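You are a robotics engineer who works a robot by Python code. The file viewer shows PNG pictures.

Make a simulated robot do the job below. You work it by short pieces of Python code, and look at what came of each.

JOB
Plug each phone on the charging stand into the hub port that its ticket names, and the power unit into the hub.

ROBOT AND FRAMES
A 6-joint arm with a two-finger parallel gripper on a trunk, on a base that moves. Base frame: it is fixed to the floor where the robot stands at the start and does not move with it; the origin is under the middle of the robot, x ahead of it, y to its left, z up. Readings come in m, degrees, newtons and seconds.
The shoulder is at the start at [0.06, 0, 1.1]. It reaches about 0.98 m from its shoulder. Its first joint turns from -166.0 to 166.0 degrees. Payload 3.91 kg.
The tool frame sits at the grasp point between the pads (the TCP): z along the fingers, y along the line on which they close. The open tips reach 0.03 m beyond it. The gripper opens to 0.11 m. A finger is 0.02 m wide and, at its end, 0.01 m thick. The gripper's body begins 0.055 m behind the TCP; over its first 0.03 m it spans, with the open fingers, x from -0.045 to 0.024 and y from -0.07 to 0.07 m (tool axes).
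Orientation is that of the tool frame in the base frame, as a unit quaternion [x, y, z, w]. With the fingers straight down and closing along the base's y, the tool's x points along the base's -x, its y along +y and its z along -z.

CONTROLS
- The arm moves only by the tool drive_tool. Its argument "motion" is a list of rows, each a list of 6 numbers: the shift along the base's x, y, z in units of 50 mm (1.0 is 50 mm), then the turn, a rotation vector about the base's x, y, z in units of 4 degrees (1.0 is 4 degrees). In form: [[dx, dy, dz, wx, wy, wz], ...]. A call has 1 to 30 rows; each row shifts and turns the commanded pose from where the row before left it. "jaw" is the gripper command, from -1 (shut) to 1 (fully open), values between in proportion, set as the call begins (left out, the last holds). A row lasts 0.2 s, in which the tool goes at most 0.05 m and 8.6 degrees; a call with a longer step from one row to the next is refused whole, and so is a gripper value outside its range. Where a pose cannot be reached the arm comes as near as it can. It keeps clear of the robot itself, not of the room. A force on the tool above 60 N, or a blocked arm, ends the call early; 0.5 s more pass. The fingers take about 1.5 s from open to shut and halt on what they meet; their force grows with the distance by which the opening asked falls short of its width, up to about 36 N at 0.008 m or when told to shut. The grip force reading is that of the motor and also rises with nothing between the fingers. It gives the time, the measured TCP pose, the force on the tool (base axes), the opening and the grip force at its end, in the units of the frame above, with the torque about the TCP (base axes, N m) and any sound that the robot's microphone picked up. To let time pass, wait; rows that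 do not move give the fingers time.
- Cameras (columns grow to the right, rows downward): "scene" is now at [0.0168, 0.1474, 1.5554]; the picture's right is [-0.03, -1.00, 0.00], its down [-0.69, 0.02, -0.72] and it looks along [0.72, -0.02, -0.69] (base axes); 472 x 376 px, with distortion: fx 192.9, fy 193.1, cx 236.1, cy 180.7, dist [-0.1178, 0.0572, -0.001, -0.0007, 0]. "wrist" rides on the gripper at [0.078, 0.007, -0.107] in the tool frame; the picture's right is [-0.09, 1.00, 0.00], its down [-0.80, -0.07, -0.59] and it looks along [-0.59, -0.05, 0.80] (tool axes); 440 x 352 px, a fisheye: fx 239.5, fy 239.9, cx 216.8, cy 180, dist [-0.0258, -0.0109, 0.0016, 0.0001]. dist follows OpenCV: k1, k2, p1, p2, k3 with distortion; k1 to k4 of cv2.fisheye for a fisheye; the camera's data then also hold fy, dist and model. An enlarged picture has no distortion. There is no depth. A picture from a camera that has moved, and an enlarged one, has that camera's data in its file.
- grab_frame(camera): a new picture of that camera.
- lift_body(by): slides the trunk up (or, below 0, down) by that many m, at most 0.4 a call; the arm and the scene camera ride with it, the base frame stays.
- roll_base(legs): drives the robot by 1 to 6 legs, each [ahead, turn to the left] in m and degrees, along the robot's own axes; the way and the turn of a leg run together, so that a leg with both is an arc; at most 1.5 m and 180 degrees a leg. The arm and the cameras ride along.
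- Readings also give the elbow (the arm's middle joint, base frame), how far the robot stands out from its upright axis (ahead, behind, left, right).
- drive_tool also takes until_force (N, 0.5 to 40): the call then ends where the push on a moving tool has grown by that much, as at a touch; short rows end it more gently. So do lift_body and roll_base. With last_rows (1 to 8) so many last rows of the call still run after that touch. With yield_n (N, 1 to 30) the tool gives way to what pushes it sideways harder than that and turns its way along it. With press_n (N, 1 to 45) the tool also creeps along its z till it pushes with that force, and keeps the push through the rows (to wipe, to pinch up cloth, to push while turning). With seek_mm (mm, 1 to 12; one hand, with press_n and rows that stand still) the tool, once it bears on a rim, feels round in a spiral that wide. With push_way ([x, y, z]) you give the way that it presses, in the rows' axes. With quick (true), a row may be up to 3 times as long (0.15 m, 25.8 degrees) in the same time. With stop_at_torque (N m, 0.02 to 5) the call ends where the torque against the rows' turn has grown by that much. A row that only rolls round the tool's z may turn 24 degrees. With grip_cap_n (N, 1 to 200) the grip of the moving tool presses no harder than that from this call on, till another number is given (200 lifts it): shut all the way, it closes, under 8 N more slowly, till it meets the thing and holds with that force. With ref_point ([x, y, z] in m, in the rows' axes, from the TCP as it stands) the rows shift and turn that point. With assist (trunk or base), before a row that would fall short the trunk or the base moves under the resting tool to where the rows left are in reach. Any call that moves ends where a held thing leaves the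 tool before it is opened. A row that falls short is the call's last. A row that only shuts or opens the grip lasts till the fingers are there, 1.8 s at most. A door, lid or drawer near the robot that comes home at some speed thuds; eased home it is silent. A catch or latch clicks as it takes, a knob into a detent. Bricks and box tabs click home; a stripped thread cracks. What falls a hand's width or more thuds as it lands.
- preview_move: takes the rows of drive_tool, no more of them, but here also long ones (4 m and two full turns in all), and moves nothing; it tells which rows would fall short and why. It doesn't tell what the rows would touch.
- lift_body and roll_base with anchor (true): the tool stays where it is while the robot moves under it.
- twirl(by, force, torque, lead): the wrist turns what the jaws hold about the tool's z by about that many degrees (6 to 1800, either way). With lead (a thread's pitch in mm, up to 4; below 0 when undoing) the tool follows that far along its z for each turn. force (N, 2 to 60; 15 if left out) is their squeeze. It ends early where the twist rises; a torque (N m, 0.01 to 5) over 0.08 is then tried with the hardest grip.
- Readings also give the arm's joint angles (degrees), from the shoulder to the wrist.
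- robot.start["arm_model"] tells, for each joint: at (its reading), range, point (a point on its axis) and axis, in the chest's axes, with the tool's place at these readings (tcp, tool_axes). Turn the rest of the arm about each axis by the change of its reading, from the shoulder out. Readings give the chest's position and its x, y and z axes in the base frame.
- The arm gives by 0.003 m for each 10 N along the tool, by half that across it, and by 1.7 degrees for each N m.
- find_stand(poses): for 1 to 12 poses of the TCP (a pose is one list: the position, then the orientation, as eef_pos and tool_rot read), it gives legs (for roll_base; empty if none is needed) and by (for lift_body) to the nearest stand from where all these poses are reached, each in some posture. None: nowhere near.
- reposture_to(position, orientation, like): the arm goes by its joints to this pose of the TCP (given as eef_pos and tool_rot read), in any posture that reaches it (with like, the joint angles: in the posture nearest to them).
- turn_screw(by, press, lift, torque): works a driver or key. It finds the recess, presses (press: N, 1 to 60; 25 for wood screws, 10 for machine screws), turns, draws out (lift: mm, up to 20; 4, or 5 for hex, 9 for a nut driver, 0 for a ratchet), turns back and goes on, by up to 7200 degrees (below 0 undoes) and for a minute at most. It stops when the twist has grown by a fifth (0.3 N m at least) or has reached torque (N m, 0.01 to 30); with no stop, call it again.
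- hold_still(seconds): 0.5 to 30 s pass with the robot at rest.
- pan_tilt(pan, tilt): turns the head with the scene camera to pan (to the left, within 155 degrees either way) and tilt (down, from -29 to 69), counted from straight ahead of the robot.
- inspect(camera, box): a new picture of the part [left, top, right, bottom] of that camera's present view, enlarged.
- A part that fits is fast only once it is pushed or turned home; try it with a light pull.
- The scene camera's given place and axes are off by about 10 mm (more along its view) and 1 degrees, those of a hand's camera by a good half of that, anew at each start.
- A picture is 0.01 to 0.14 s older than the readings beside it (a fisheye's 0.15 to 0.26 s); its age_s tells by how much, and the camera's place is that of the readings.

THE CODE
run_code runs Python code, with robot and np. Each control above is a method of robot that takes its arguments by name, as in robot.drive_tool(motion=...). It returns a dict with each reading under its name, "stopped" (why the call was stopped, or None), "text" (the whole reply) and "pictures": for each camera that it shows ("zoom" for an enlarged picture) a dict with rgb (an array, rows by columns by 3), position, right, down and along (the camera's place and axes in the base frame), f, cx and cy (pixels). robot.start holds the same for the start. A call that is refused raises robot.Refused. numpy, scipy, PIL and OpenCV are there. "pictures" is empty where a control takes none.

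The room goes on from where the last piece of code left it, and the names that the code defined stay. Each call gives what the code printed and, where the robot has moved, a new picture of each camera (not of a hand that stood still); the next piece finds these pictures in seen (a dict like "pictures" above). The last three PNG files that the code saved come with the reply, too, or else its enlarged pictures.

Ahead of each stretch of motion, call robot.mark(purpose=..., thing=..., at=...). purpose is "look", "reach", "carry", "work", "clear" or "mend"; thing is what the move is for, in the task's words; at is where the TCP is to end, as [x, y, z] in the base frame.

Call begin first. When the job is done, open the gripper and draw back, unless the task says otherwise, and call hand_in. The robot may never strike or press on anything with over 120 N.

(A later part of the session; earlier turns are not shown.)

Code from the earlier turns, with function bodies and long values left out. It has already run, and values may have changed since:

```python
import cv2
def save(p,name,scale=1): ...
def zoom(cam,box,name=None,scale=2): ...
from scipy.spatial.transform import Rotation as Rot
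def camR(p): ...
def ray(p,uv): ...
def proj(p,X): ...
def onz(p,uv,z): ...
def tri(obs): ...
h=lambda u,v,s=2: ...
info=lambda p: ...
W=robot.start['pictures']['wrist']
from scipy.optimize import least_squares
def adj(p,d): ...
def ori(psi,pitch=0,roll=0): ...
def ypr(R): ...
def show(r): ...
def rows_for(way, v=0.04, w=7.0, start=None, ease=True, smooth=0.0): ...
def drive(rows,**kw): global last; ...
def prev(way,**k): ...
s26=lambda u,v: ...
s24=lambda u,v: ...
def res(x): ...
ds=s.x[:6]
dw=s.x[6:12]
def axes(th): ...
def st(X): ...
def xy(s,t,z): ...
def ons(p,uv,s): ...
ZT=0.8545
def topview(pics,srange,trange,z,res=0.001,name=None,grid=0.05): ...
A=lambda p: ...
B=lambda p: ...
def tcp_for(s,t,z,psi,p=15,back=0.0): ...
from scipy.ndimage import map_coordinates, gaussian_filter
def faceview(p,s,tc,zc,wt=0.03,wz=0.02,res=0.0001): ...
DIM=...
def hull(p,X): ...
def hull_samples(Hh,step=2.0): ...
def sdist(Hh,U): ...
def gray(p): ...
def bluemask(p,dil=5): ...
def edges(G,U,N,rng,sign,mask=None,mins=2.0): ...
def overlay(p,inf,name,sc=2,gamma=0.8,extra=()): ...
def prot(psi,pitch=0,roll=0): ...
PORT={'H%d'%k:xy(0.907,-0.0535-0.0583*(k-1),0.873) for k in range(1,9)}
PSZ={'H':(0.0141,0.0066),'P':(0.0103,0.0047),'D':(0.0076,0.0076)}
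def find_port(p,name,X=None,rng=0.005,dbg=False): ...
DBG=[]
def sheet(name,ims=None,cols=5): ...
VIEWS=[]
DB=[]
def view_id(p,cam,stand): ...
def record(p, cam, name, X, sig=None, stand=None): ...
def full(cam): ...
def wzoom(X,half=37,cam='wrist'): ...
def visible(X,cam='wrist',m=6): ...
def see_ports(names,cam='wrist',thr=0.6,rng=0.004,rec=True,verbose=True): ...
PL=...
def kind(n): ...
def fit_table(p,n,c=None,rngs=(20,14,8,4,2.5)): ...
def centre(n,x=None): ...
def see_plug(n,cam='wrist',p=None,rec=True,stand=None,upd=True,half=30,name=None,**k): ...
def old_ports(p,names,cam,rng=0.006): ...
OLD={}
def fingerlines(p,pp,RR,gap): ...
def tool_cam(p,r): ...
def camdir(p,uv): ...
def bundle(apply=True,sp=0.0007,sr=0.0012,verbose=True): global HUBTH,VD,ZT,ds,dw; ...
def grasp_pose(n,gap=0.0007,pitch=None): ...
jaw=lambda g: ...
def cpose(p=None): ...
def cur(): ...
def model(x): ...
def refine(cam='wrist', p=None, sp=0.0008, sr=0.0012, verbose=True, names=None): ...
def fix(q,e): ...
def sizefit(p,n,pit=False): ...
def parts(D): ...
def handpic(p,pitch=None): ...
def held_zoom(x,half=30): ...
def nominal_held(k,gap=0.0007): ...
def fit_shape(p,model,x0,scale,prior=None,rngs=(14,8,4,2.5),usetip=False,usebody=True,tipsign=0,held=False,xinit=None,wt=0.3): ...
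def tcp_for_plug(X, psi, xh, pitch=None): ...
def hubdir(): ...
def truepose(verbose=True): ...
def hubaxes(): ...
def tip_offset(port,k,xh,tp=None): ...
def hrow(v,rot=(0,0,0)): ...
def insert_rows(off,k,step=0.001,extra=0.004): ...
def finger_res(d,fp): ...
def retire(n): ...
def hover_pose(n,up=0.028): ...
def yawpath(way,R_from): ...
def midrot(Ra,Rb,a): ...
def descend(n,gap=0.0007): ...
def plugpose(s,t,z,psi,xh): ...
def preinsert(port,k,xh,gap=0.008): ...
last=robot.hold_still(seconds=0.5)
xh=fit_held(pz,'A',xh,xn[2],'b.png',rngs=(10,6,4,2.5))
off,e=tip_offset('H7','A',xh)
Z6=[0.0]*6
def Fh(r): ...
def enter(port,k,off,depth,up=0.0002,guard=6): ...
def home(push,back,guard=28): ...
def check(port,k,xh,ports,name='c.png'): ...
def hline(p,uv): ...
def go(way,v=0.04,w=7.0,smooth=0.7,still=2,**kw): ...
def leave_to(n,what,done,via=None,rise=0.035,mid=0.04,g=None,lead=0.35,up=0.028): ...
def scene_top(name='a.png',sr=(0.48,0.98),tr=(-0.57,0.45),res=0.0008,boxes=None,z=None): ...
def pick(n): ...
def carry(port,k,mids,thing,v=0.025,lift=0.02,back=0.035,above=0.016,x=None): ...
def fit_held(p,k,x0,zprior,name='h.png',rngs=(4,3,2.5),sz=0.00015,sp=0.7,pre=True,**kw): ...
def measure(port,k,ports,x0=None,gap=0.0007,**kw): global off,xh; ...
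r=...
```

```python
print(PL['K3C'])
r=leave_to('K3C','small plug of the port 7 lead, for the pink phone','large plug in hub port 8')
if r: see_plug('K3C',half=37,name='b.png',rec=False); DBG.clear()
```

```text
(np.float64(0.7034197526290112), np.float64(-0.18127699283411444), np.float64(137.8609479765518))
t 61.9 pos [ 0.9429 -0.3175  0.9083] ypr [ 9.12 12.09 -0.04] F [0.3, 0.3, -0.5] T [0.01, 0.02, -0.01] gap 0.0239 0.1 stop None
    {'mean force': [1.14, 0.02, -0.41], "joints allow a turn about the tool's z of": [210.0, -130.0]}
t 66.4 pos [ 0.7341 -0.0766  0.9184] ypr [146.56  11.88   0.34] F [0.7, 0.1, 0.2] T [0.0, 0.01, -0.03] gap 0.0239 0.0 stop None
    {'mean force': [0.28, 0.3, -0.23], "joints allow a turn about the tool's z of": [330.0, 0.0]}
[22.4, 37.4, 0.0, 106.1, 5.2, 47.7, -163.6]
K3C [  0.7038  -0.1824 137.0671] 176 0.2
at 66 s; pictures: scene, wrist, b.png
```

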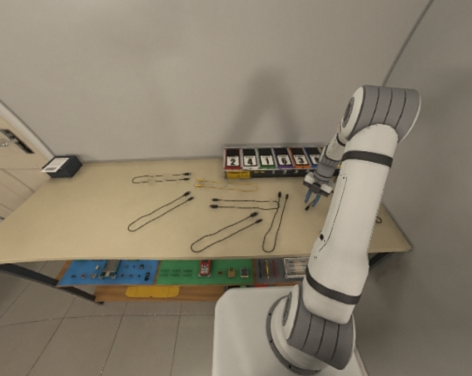

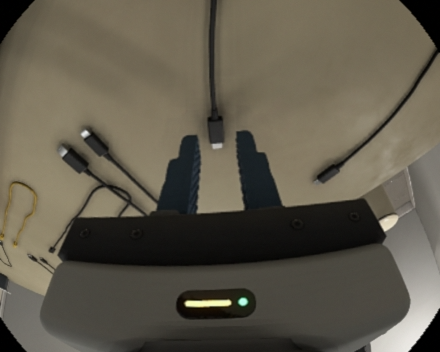

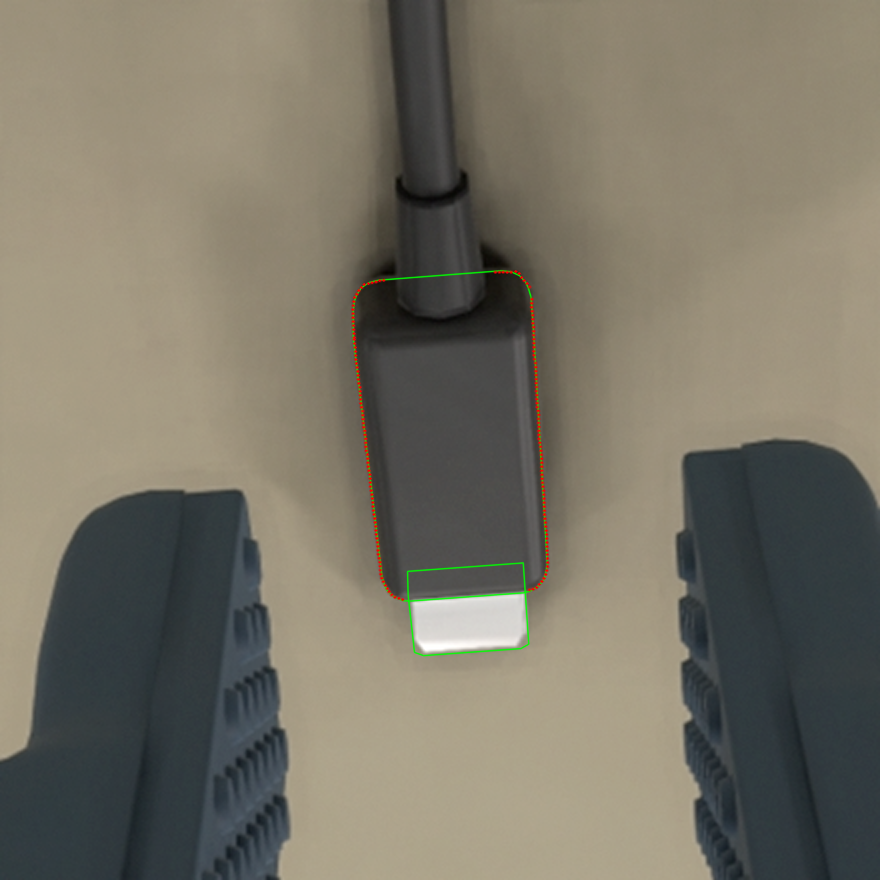

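```python
def find_port(p,name,X=None,rng=0.005,dbg=False):
    X=PORT[name] if X is None else X; s,t,z=st(X); w,hh=PSZ[name[0]]; res=0.0001
    im,tt,zz=faceview(p,s,t,z,w+0.003+2*rng,hh+0.003+2*rng,res)
    a=im.astype(np.float32); nt,nz=int((w+0.003)/res)|1,int((hh+0.003)/res)|1
    yy,xx=np.mgrid[:nz,:nt]; xx=(xx-nt//2)*res; yy=(yy-nz//2)*res
    d=(np.hypot(xx,yy)-w/2) if name[0]=='D' else np.maximum(np.abs(xx)-w/2,np.abs(yy)-hh/2)
    rim=np.exp(-(d/0.00045)**2).astype(np.float32); hole=(1/(1+np.exp(-(d+0.00035)/0.0002))).astype(np.float32)
    opts=[(a.mean(2),rim)] if name[0]=='H' or name=='DCI' else [(a.min(2),rim),(a.max(2),hole)]
    m=max((cv2.matchTemplate(np.ascontiguousarray(g),tp_,cv2.TM_CCOEFF_NORMED) for g,tp_ in opts),key=lambda m:m.max()); j,i=np.unravel_index(m.argmax(),m.shape)
    if not(0<i<m.shape[1]-1 and 0<j<m.shape[0]-1): return None,0
    sub=lambda a,b,c:(a-c)/(2*(a-2*b+c)); di=sub(*m[j,i-1:i+2]);dj=sub(*m[j-1:j+2,i])
    Y=xy(s,tt[0]-(i+di+nt//2)*res,zz[0]-(j+dj+nz//2)*res)
    if dbg:
        cv2.rectangle(im,(int(i+nt//2-w/2/res),int(j+nz//2-hh/2/res)),(int(i+nt//2+w/2/res),int(j+nz//2+hh/2/res)),(0,255,0),1); cv2.putText(im,name+' %.2f'%m.max(),(3,14),0,0.5,(255,0,0),1); DBG.append(im)
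    return Y,float(m.max())
r=pick('K3C')
if 0.0095<r['finger_gap']<0.0125:
    r=carry('P8','C',[(0.70,-0.27,0.882,55),(0.745,-0.42,0.895,0)],'small plug to the pink phone (ticket 7)',lift=0.015,back=0.04,above=-0.003)
    measure('P8','C',['P5','P6','P7','P8','H4','H6'])
```

```text
t 70.0 pos [ 0.731  -0.0736  0.8917] ypr [145.99  12.05  -0.16] F [0.3, 0.1, 0.2] T [-0.02, -0.03, 0.02] gap 0.0239 0.0 stop None
    {"joints allow a turn about the tool's z of": [330.0, 0.0], 'a touch in row 13; it went on from row 16': ''}
height over touch (mm): cam 2.26 reading 0.12
t 70.8 pos [ 0.7312 -0.0736  0.8916] ypr [145.99  12.05  -0.16] F [-0.3, -0.3, 0.0] T [0.02, -0.01, -0.02] gap 0.0108 36.3 stop None
    {'mean force': [0.07, 0.01, 0.36], "joints allow a turn about the tool's z of": [330.0, 0.0]}
t 76.6 pos [ 0.9313 -0.315   0.9545] ypr [ 9.22 12.1   0.06] F [0.0, 0.0, -0.4] T [0.01, 0.0, -0.01] gap 0.0108 36.2 stop None
    {'mean force': [-0.01, 0.05, -0.07], "joints allow a turn about the tool's z of": [210.0, -130.0]}
P6 [ 2.04 -0.59] 0.93; P7 [ 1.44 -0.32] 0.98; P8 [ 0.88 -0.21] 0.79; H4 [ 2.02 -0.71] 0.95; H6 [ 1.38 -0.49] 0.94; 
held [ 20.41   0.1  -28.64] [ 0.07 -0.37 -0.01] 130 0.25
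view fix [ 1.   -0.82 -0.25  0.78  1.46 -0.49] res [-0.1  1.3 -0.9 -0.1  0.4  0.1  0.4 -0.4  0.2 -0.8]
tip rel port (fwd,left,up) mm [-5.2  -0.21 -2.78] ypr [ 0.18 -0.41  0.09]
at 77 s; pictures: scene, wrist, a.png, b.png
```

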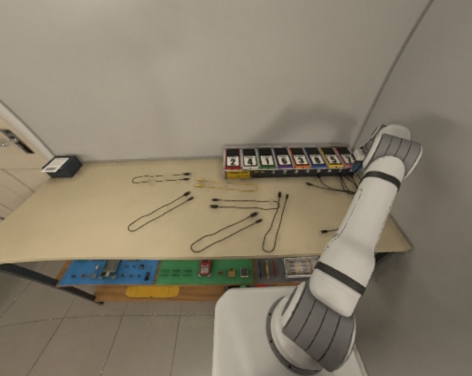

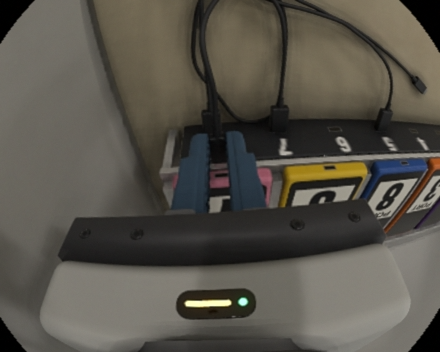

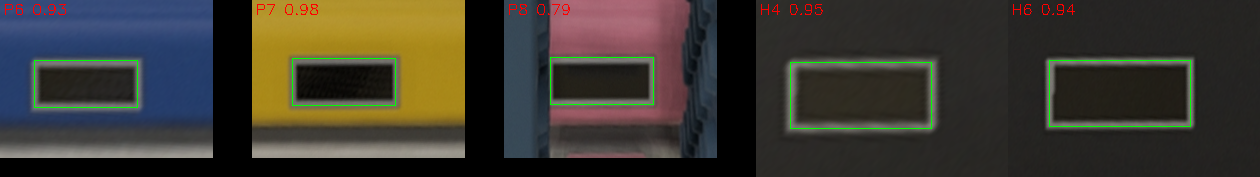

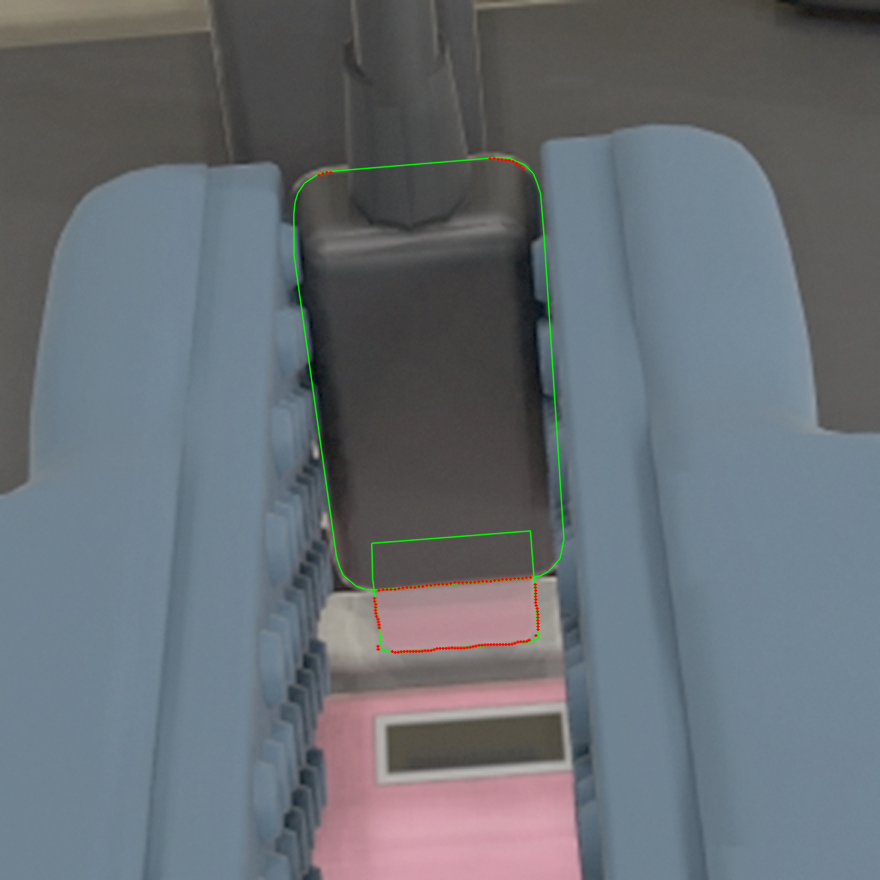

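```python
r=enter('P8','C',off,0.003,guard=7,up=0.0001)
r=drive([Z6]*2); check('P8','C',xh,['P6','P7','H4','H6'])
```

```text
t 78.5 pos [ 0.9389 -0.3134  0.9588] ypr [ 9.21 11.75  0.09] F [-2.3, 0.0, -0.7] T [0.0, 0.1, 0.03] gap 0.0108 36.2 stop None
    {"joints allow a turn about the tool's z of": [210.0, -130.0]}
  F [-2.3  0.4 -0.7]
t 78.9 pos [ 0.939  -0.3134  0.9587] ypr [ 9.21 11.75  0.09] F [-2.1, -0.1, -0.9] T [0.0, 0.11, -0.02] gap 0.0108 36.1 stop None
    {'mean force': [-2.87, -0.49, -1.27], "joints allow a turn about the tool's z of": [210.0, -130.0]}

view fix [-0.46 -0.37 -0.05  1.23  1.34 -0.2 ] res [-0.4  0.7 -0.4 -0.2  0.3 -0.3  0.5 -0.3]
tip rel port (fwd,left,up) mm [ 0.75 -0.41  0.74] ypr [ 0.1  -0.54  0.09]
at 79 s; pictures: scene, wrist, c.png
```

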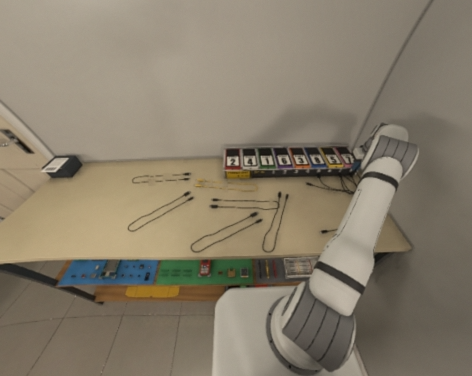

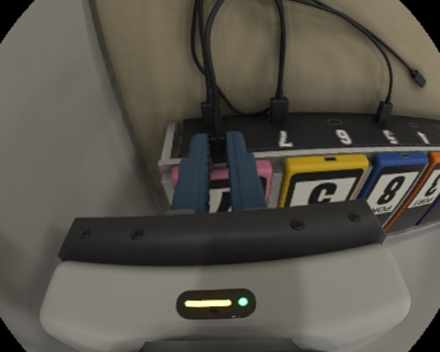

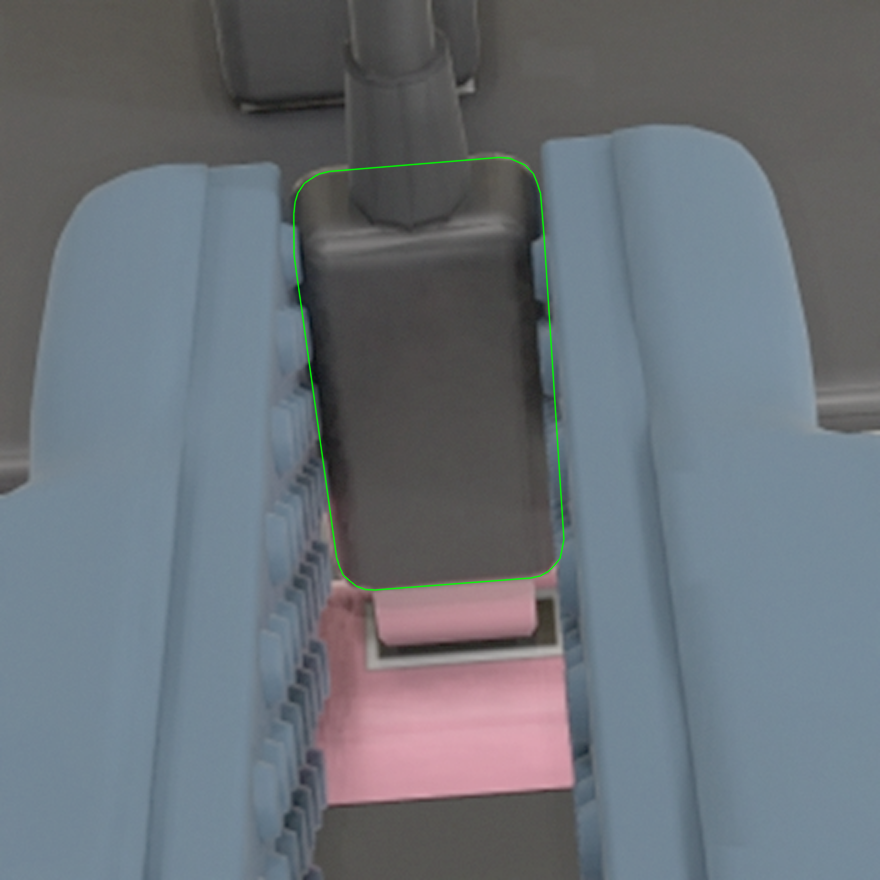

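```python
def home(push,back,guard=28,side=(0,0)):
    n=int(np.ceil(push/0.0015))
    r=drive([hrow([push/n,*side])]+[hrow([push/n,0,0])]*(n-1)+[Z6]+[hrow([-back/3,0,0])]*3+[Z6]*3,until_force=guard); print('  F',Fh(r),'heard',r.get('heard')); return r
r=home(0.0105,0.008,guard=20,side=(0.0004,-0.0001))
check('P8','C',xh,['P6','P7','H4','H6'])
```

```text
t 82.5 pos [ 0.9423 -0.313   0.9578] ypr [ 9.09 11.88  0.21] F [1.0, 1.0, -0.5] T [0.02, 0.02, -0.02] gap 0.0108 36.1 stop None
    {'mean force': [0.49, -0.09, -1.07], "joints allow a turn about the tool's z of": [210.0, -130.0], 'heard': 'snap'}
  F [ 0.5 -0.2 -1.1] heard snap

view fix [ 1.57 -0.91 -0.32  0.14  0.3  -1.48] res [-0.5  0.3 -0.3  0.1  0.5 -0.4]
tip rel port (fwd,left,up) mm [ 5.21 -0.14  1.01] ypr [ 0.08 -0.34  0.04]
at 83 s; pictures: scene, wrist, c.png
```

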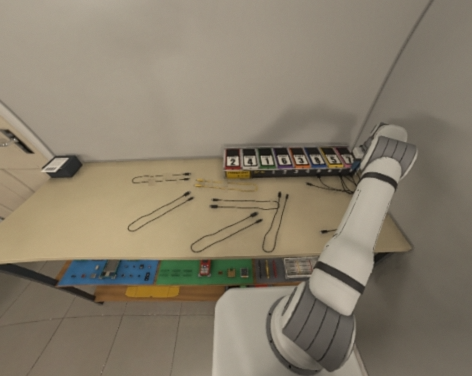

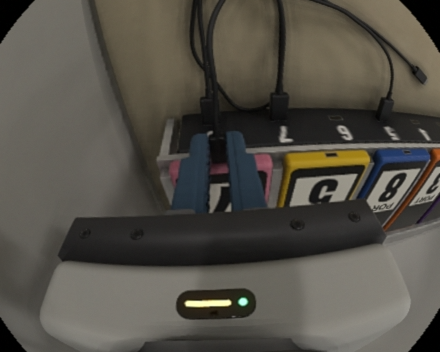

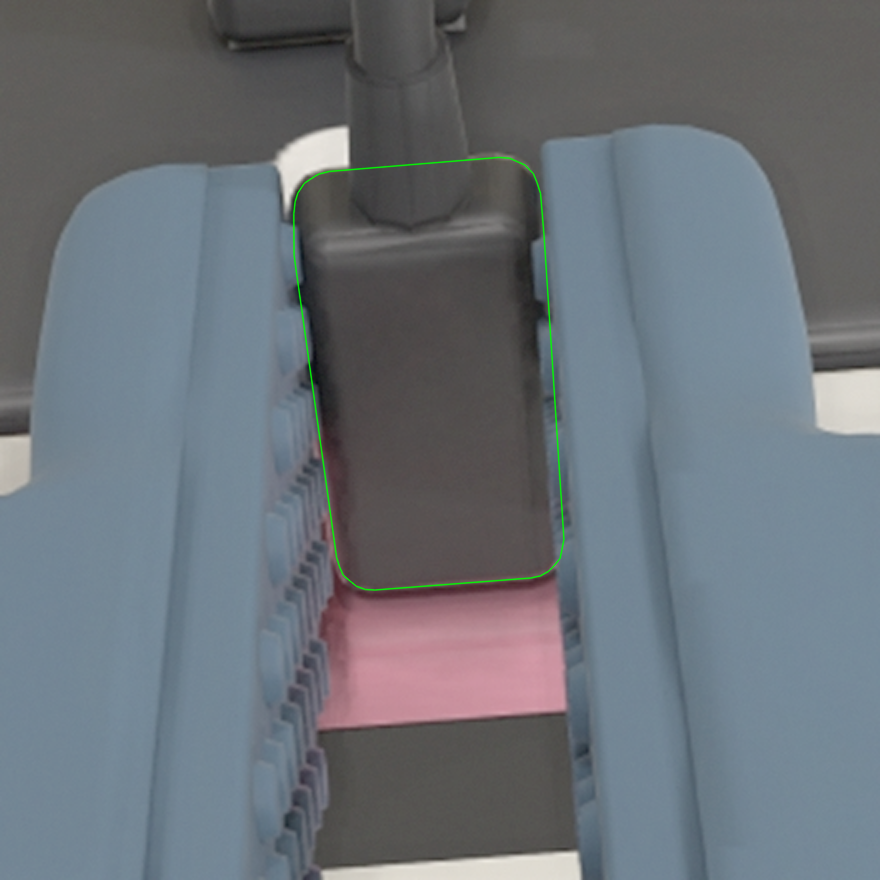

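```python
r=drive([hrow([-0.0012,0,0])]+[Z6]*3); print(Fh(r))
def bundle(apply=True,sp=0.001,sr=0.0015,verbose=True):
    global ds,dw,ZT,HUBTH,VD
    pn=sorted({d[1] for d in DB if d[1] not in PORT}); stands=sorted({v['stand'] for v in VIEWS}-{1})
    idx={};x0=[]
    def add(k,v): idx[k]=slice(len(x0),len(x0)+len(v)); x0.extend(v)
    add('ds',ds);add('dw',dw);add('ZT',[ZT]);add('hub',[0.9035,0.003,-0.055,0.880]);add('dc',[0.016,0.120,0,0,0])
    add('ph',[0.146,0.929,0]);add('pd',[0]*16);add('fp',[0.01,0.0003,0])
    for k in stands: add(('st',k),[0,0,0])
    for i in range(len(VIEWS)): add(i,[0]*6)
    for n in pn: add(n,list(PL[n][:2]) if n in PL else list(OLD[n][:2]))
    def points(x):
        s0,th,t0,z0=x[idx['hub']]; f=lambda d,t,z:xy(s0+d-np.tan(th)*(t+0.2),t,z); P={}
        for k in range(8): P['H%d'%(k+1)]=f(0,t0-0.058*k,z0)
        a=x[idx['dc']];P['DCI']=f(0,a[0],z0+a[3]);P['DCO']=f(a[2],a[1],z0+a[4])
        b=x[idx['ph']];pd=x[idx['pd']]
        for k in range(8): P['P%d'%(k+1)]=f(b[2]+pd[k],b[0]-0.086*k+pd[8+k],b[1])
        for n in pn: P[n]=xy(*x[idx[n]],x[idx['ZT']][0]+DIM[kind(n)]['T']/2)
        return P
    VI=np.array([d[0] for d in DB]);CC=np.array([d[2] for d in DB]);SG=np.array([d[3] for d in DB]);UU=np.cross(CC,[0,1,0]);UU/=np.linalg.norm(UU,axis=1)[:,None];VV=np.cross(CC,UU)
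    VO=np.array([v['position'] for v in VIEWS]);VR=np.array([v['R'] for v in VIEWS]);isw=np.array([v['cam']=='wrist' for v in VIEWS]);nv=len(VIEWS)
    def res(x):
        P=points(x); d=np.where(isw[:,None],x[idx['dw']],x[idx['ds']]); e=x[idx[0].start:idx[nv-1].stop].reshape(-1,6)
        o=VO+np.einsum('nij,nj->ni',VR,d[:,:3])+e[:,:3]; R=Rot.from_rotvec(e[:,3:]).as_matrix()@VR@Rot.from_rotvec(d[:,3:]).as_matrix()
        for k in stands:
            b=x[idx[('st',k)]]; Q=Rot.from_rotvec([0,0,b[2]]).as_matrix(); m=np.array([v['stand']==k for v in VIEWS]); o[m]=o[m]@Q.T+[b[0],b[1],0]; R[m]=Q@R[m]
        m=np.einsum('ni,nij->nj',np.array([P[q[1]] for q in DB])-o[VI],R[VI]); m/=np.linalg.norm(m,axis=1)[:,None]
        r=[np.c_[(m*UU).sum(1)/SG,(m*VV).sum(1)/SG].ravel(),x[idx['ds']]/[.01,.01,.015,.02,.02,.02],x[idx['dw']]/[.005,.005,.008,.009,.009,.009],(e/([sp]*3+[sr]*3)).ravel()]
        for k in stands: r.append(x[idx[('st',k)]]/[.003,.003,.004])
        r+=[x[idx['pd']]/0.0003,x[idx['dc']][2:]/[0.001,0.0003,0.0003],[x[idx['ph']][2]/0.002,(x[idx['ZT']][0]-0.8601)/0.0004],finger_res(x[idx['dw']],x[idx['fp']])]
        return np.concatenate(r)
    s=least_squares(res,np.array(x0,float),x_scale=1e-3,loss='soft_l1',f_scale=2.0,max_nfev=30); x=s.x
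    sd=np.sqrt(np.diag(np.linalg.inv(s.jac.T@s.jac))); r=s.fun[:2*len(DB)].reshape(-1,2)
    if verbose:
        print('rms',np.sqrt((r**2).mean()),[(DB[k][0],DB[k][1],r[k].round(1)) for k in np.where(np.abs(r).max(1)>2.8)[0]])
        for k in ['dw','ZT','hub','dc','ph','pd','fp']+[('st',k) for k in stands]: print(k,(x[idx[k]]*1000).round(2),'+-',(sd[idx[k]]*1000).round(2) if k!='pd' else '')
        for i,v in list(enumerate(VIEWS))[-8:]: print(i,v['cam'],sum(d[0]==i for d in DB),(x[idx[i]]*1000).round(2))
    if apply:
        ds=x[idx['ds']].copy();dw=x[idx['dw']].copy();ZT=float(x[idx['ZT']][0]);HUBTH=np.degrees(x[idx['hub']][1]); P=points(x)
        for n in PORT: PORT[n]=P[n]
        for n in pn:
            if n in PL: PL[n]=(*x[idx[n]],PL[n][2])
        VD=[x[idx[i]].copy() for i in range(len(VIEWS))]
see_ports(['P5','P6','P7','H4','H6']); DBG.clear()
oldtip=proj(handpic(W),xh[:3]); bundle()
xh[:3]=onz(handpic(W),oldtip,xh[2]); print(xh)
check('P8','C',xh,['P6','P7','H4','H6'])
```

```text
t 83.4 pos [ 0.9417 -0.3135  0.9576] ypr [ 9.09 11.88  0.21] F [-0.2, -0.4, -1.5] T [0.0, 0.05, 0.01] gap 0.0108 35.6 stop None
    {'mean force': [-0.06, 0.41, -1.04], "joints allow a turn about the tool's z of": [210.0, -130.0]}
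[ 0.   0.4 -1. ]
P6 [ 1.12 -0.33] 0.93; P7 [ 0.67 -0.06] 0.98; H4 [ 1.04 -0.42] 0.94; H6 [ 0.54 -0.01] 0.93; 
rms 0.3311382961813716 [(1, 'K6C', array([ 2.8, -0.5]))]
dw [ -1.86   2.12  -3.47 -13.08   9.01   2.42] +- [0.22 0.34 0.1  1.1  1.36 1.23]
ZT [860.48] +- [0.32]
hub [902.89   1.95 -55.4  880.43] +- [0.44 1.8  0.32 0.31]
dc [ 15.65 119.61  -0.03   0.05  -0.07] +- [0.39 0.46 0.33 0.19 0.25]
ph [145.58 929.44  -0.1 ] +- [0.35 0.31 0.16]
pd [-0.01 -0.05 -0.01 -0.04  0.    0.02  0.07  0.02 -0.    0.01  0.04 -0.03  0.02  0.04  0.07 -0.14] +- 
fp [10.06  0.73 -0.08] +- [0.2  0.15 0.52]
('st', 0) [-0.21  0.84 -0.19] +- [0.91 1.42 1.44]
13 wrist 5 [ 0.04 -1.08 -0.74 -1.27  0.06 -0.45]
14 wrist 3 [-0.79 -0.09 -0.76 -0.35  0.34  0.61]
15 wrist 3 [ 0.52  0.69 -1.22  0.81  0.44 -0.84]
16 wrist 1 [ 0.04 -0.13 -0.1  -0.06  0.01 -0.04]
17 wrist 5 [ 0.33 -0.38 -0.04  0.4   0.32 -0.48]
18 wrist 4 [-0.97  0.17  0.04  0.84  0.27  0.19]
19 wrist 3 [ 1.21 -0.4  -0.22 -0.31 -0.37 -0.46]
20 wrist 4 [-0.15  0.16 -0.01  0.26  0.43 -0.95]
[ 0.0202  0.0001 -0.0286  0.0736 -0.3685 -0.0148]

view fix [-0.17  0.16  0.05  0.15  0.49 -0.99] res [-0.2  0.3  0.3  0.1 -0.1  0.3 -0.2 -0.6]
tip rel port (fwd,left,up) mm [4.   0.05 1.19] ypr [ 0.19 -0.28  0.07]
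at 83 s; pictures: scene, wrist, c.png
```

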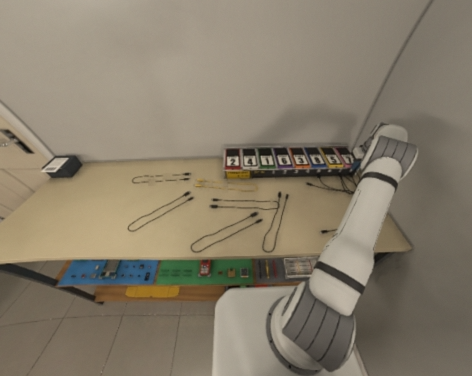

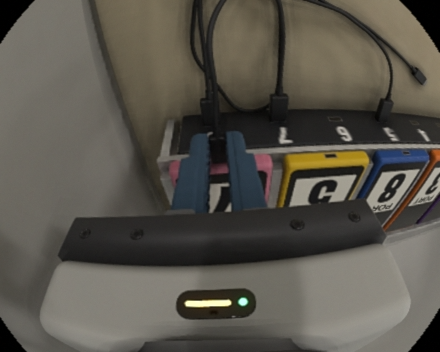

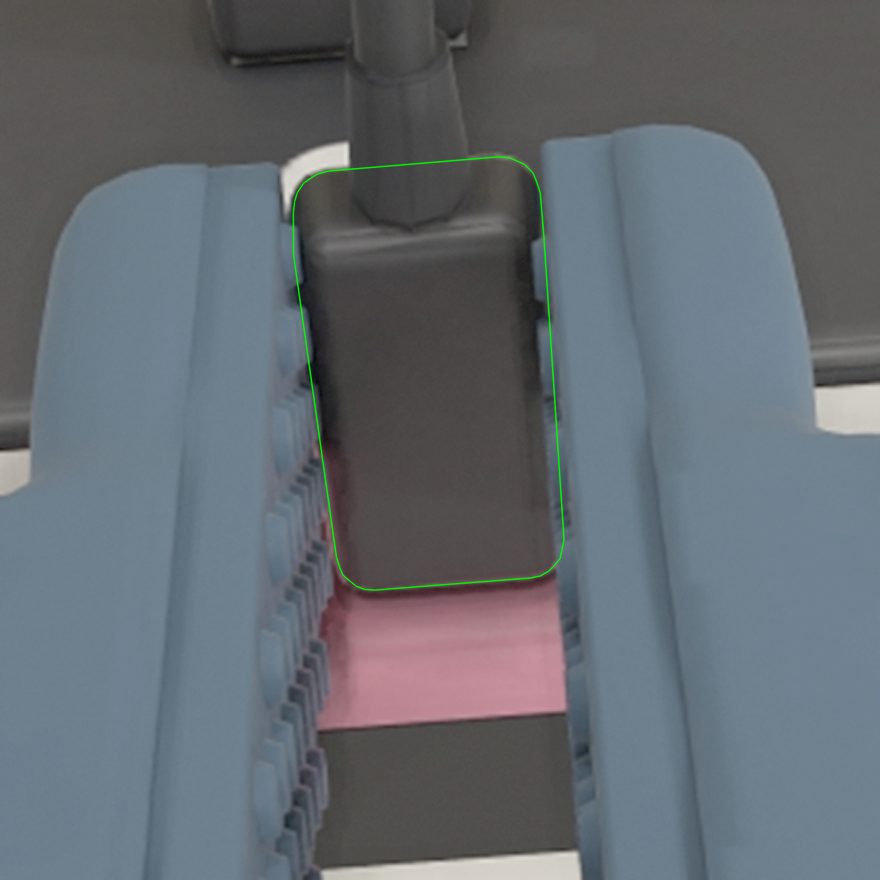

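```python
r=drive([hrow([0.0012,0,-0.0006]),hrow([0.001,0,-0.0004])]); print(Fh(r))
def cur():
    a,b=cpose(); return 0.4*a+0.6*np.array(last['eef_pos']),b
def descend(n,gap=0.0007):
    gp,gR=grasp_pose(n,gap=0.0); a,b=cpose(); a[2]=cur()[0][2]
    rows=rows_for([(gp+[0,0,0.0015],gR)],v=0.005,start=(a,b))
    rows+=[[0,0,-0.0007/0.05,0,0,0]]*8+[[0,0,gap/0.05,0,0,0]]
    r=drive(rows,until_force=2.0,last_rows=1)
    a,b=cpose(); print('height over touch (mm): cam',round((a[2]-gp[2])*1000,2),'reading',round((r['eef_pos'][2]-gp[2])*1000,2)); return r
print(PL['K5A']); retire('K5A'); retire('K5C')
r=leave_to('K5A','large plug of the lead for hub port 6','small plug in the pink phone',mid=0.06)
if r:
    see_plug('K5A',half=37,name='b.png',rec=False); DBG.clear(); scene_top()
```

```text
t 84.1 pos [ 0.9417 -0.3126  0.9576] ypr [ 9.09 11.88  0.21] F [-0.7, -0.6, -1.9] T [0.02, 0.05, -0.01] gap 0.0108 35.5 stop None
    {"joints allow a turn about the tool's z of": [210.0, -130.0]}
[-0.8 -0.5 -1.9]
(np.float64(0.6785971904554483), np.float64(0.05800055325017938), np.float64(-62.075925323622975))
t 84.6 pos [ 0.9427 -0.3134  0.9579] ypr [ 9.09 11.88  0.21] F [-0.6, -0.4, 0.6] T [-0.02, 0.0, 0.0] gap 0.0278 0.1 stop None
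    {'mean force': [-0.25, -0.15, -0.16], "joints allow a turn about the tool's z of": [210.0, -130.0]}
t 88.7 pos [0.6531 0.1745 0.9206] ypr [-53.29  12.06   0.02] F [0.0, 0.3, 0.2] T [-0.03, 0.01, 0.0] gap 0.0278 0.0 stop None
    {'mean force': [-0.17, 0.18, -0.41], "joints allow a turn about the tool's z of": [60.0, -270.0]}
[-17.9, 27.5, 0.0, 126.5, -27.4, 26.5, 105.0]
K5A [  0.6786   0.0585 -62.2144] 204 0.22
at 89 s; pictures: scene, wrist, b.png, a.png
```

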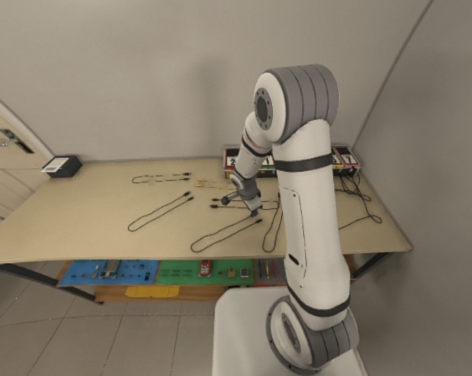

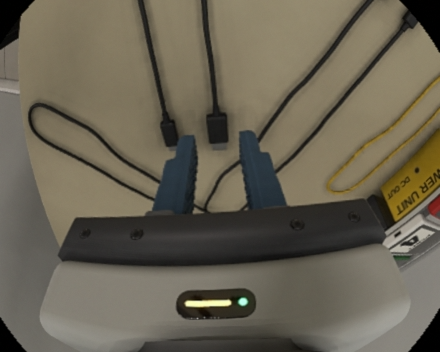

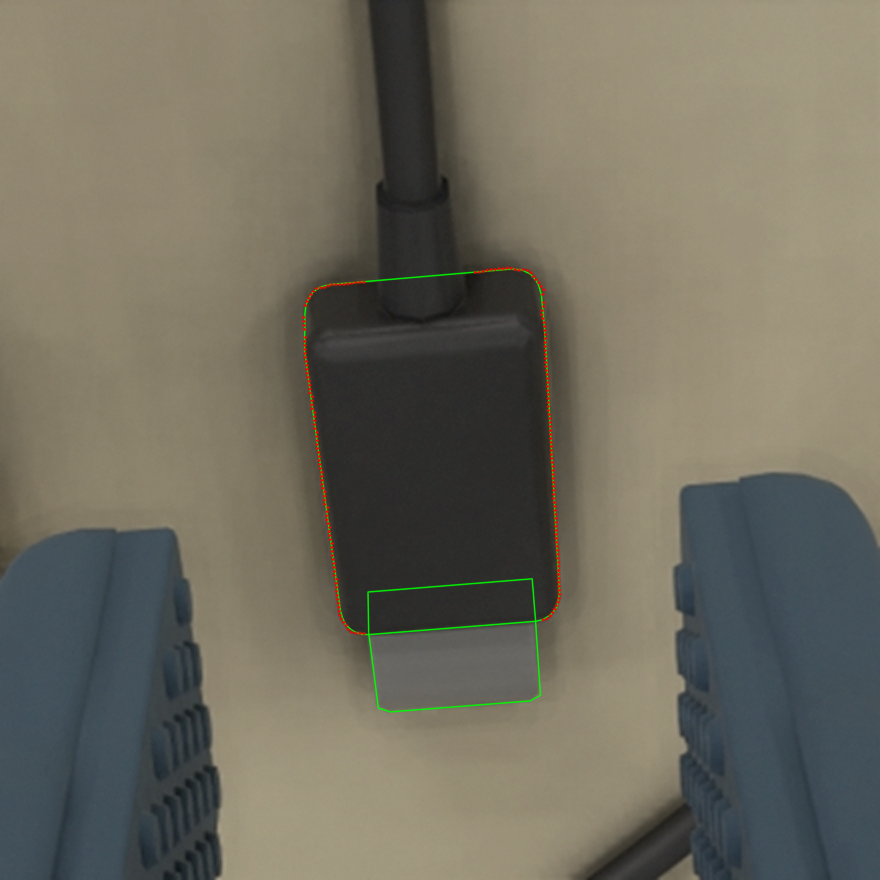

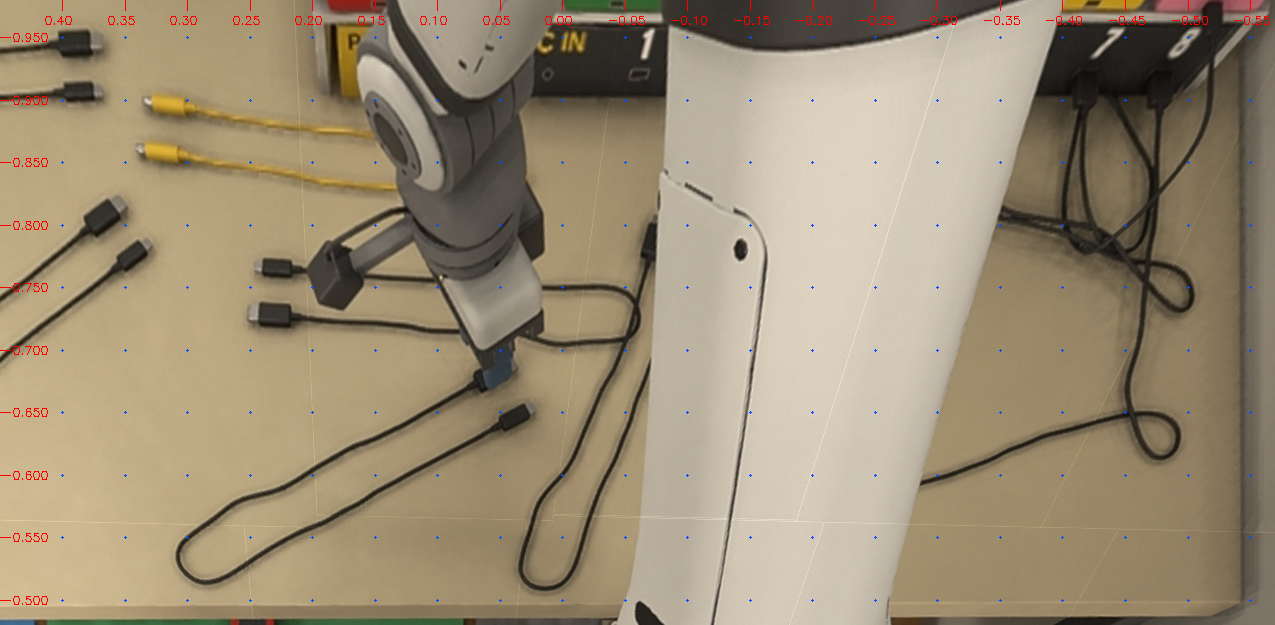

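```python
def carry(port,k,mids,thing,v=0.025,lift=0.02,back=0.035,above=0.016,x=None,gap=0.008):
    xn=nominal_held(k) if x is None else x; pp,RR=cur(); tp,tR=preinsert(port,k,xn,gap)
    tp=tp+[0,0,pp[2]-(0.8601+DIM[k]['T']/2-nominal_held(k)[2])]   # the touch fixed the true height
    way=[(pp+[0,0,lift],RR)]+[plugpose(*m,xn) for m in mids]+[(tp-hubdir()*back+[0,0,above],tR),(tp,tR)]
    robot.mark(purpose='carry',thing=thing,at=[float(v) for v in tp])
    return go(way,v=v,w=8.0)
r=pick('K5A')
if 0.0135<r['finger_gap']<0.0165:
    r=carry('H6','A',[(0.70,-0.08,0.888,-70),(0.725,-0.25,0.895,-50),(0.80,-0.335,0.908,-10)],'large plug to hub port 6')
    measure('H6','A',['H2','H3','H4','H6','P5','P6','P7'])
```

```text
t 92.7 pos [0.654  0.1714 0.8918] ypr [-53.02  11.96  -0.06] F [0.3, 0.2, -0.8] T [0.01, -0.01, 0.01] gap 0.0278 0.1 stop None
    {"joints allow a turn about the tool's z of": [60.0, -280.0], 'a touch in row 15; it went on from row 17': ''}
height over touch (mm): cam 0.43 reading -0.11
t 93.4 pos [0.6541 0.1715 0.8917] ypr [-53.02  11.96  -0.06] F [0.3, 0.2, -0.6] T [-0.06, -0.02, 0.0] gap 0.0147 35.4 stop None
    {'mean force': [-0.28, 0.05, -0.04], "joints allow a turn about the tool's z of": [60.0, -280.0]}
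t 98.7 pos [ 0.9095 -0.2051  0.9098] ypr [ 8.75 11.75  0.14] F [0.5, -1.0, -0.2] T [-0.02, -0.04, 0.01] gap 0.0147 36.1 stop None
    {'mean force': [-0.13, 0.07, 0.22], "joints allow a turn about the tool's z of": [200.0, -130.0]}
H3 [-1.71  0.71] 0.9; H4 [-1.36  0.88] 0.87; H6 [-0.42  0.96] 0.71; P5 [-1.37  0.38] 0.98; 
held [ 22.47  -0.19 -28.15] [-0.03 -0.45  0.04] 219 0.2
view fix [-0.98  0.19  0.07  0.99  0.99 -0.11] res [ 0.1  0.4  0.4 -0.7 -0.1  0.  -0.4  0.2]
tip rel port (fwd,left,up) mm [-5.68 -0.09 -0.  ] ypr [-0.22 -0.57  0.21]
at 99 s; pictures: scene, wrist, a.png, b.png
```

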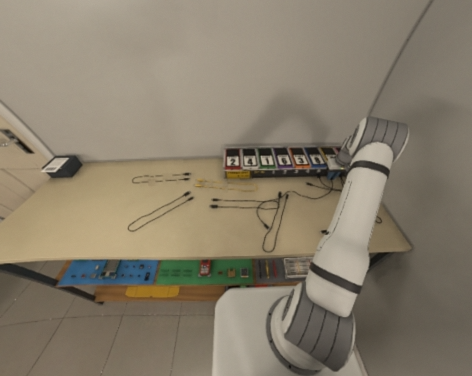

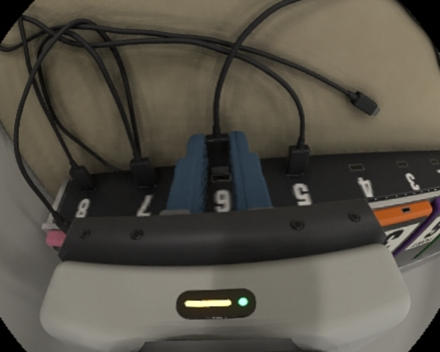

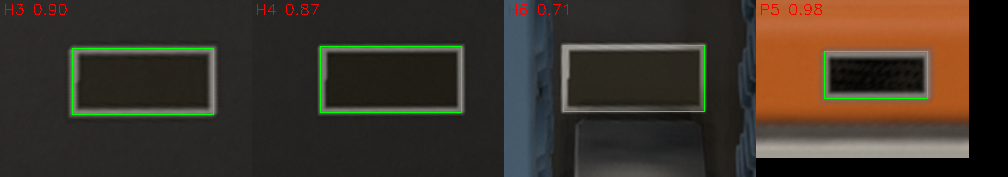

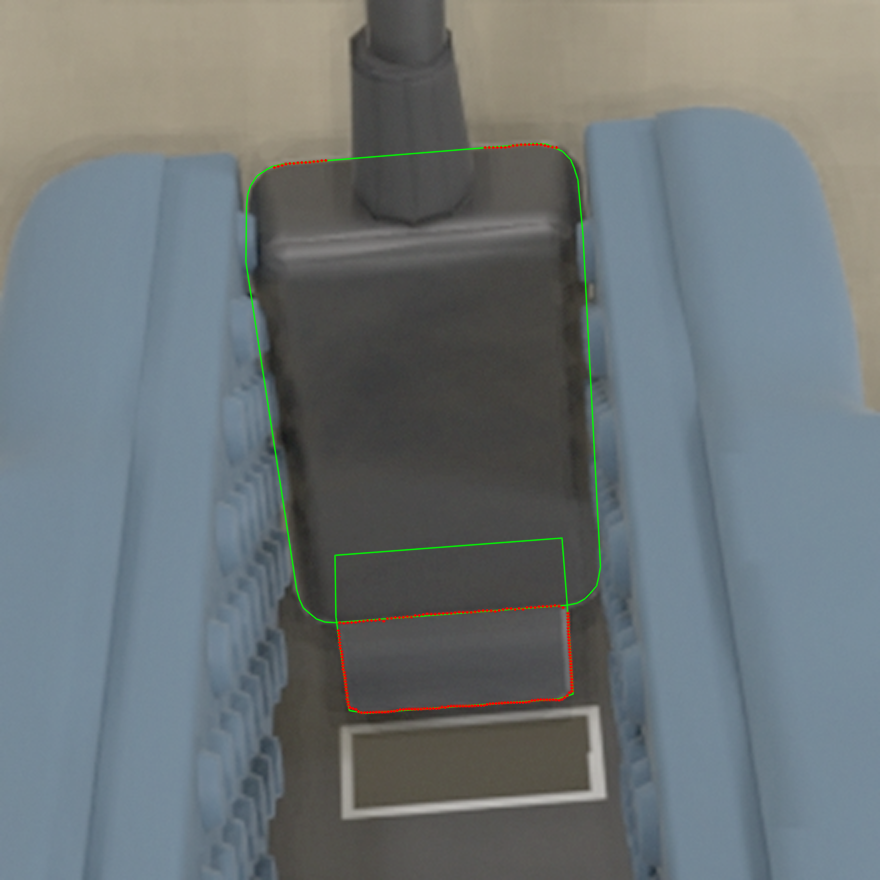

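```python
pz=held_zoom(xh); xf=fit_held(pz,'A',xh,xh[2],None,sz=0.003,pre=False)
r=enter('H6','A',off,0.004,guard=8,up=-0.0003)
if not r['stopped']:
    r=home(0.011,0.0076)
    check('H6','A',xh,['H2','H3','H4','P5','P6'])
```

```text
held [ 23.02  -0.21 -28.69] [-0.03 -0.08  0.03] 220 0.2
t 100.6 pos [ 0.9173 -0.2037  0.9089] ypr [ 8.75 11.52  0.16] F [-4.3, -0.7, 1.9] T [0.02, 0.13, 0.02] gap 0.0147 35.9 stop None
    {"joints allow a turn about the tool's z of": [200.0, -130.0]}
  F [-4.4 -0.   1.9]
t 103.8 pos [ 0.9222 -0.2036  0.9078] ypr [ 8.87 12.09  0.1 ] F [4.0, 0.2, 1.5] T [0.04, -0.12, 0.04] gap 0.0147 36.5 stop None
    {'mean force': [3.8, 0.25, 0.4], "joints allow a turn about the tool's z of": [200.0, -130.0], 'heard': 'snap'}
  F [ 3.8 -0.4  0.4] heard snap

view fix [-0.02  0.28 -0.07 -0.45 -1.12  0.46] res [-0.1  0.2 -0.4  0.5  0.6 -0.6]
tip rel port (fwd,left,up) mm [ 8.87 -0.16  0.26] ypr [-0.32 -0.4   0.06]
at 104 s; pictures: scene, wrist, c.png
```

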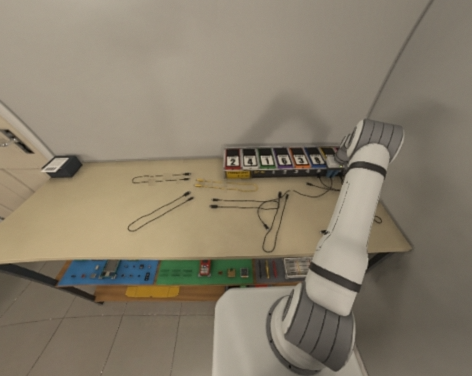

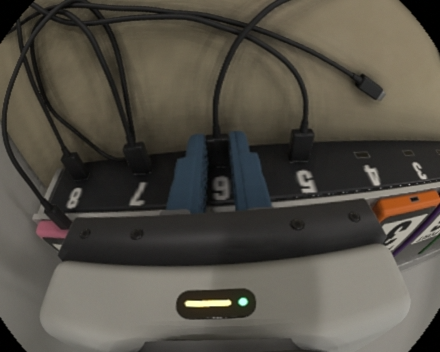

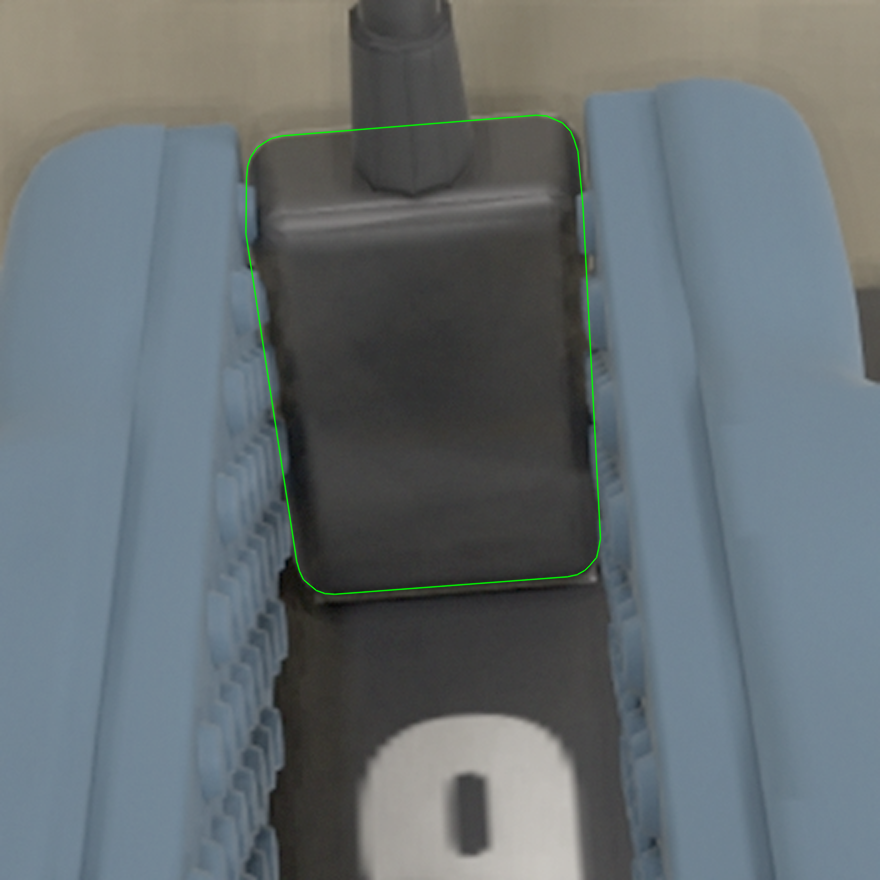

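```python
scene_top()
print(PL['K2C']); see_plug('K2C',half=37,name='b.png',rec=False,rngs=(30,20,14,8,4,2.5))
u2=zoom('scene',[245,175,335,245],'c.png',2.4)
```

```text
(np.float64(0.8538724212277029), np.float64(-0.22349732423662166), np.float64(59.13841286139753))
K2C [ 0.8494 -0.2317 65.4884] 104 0.52
at 104 s; pictures: a.png, b.png, c.png
```

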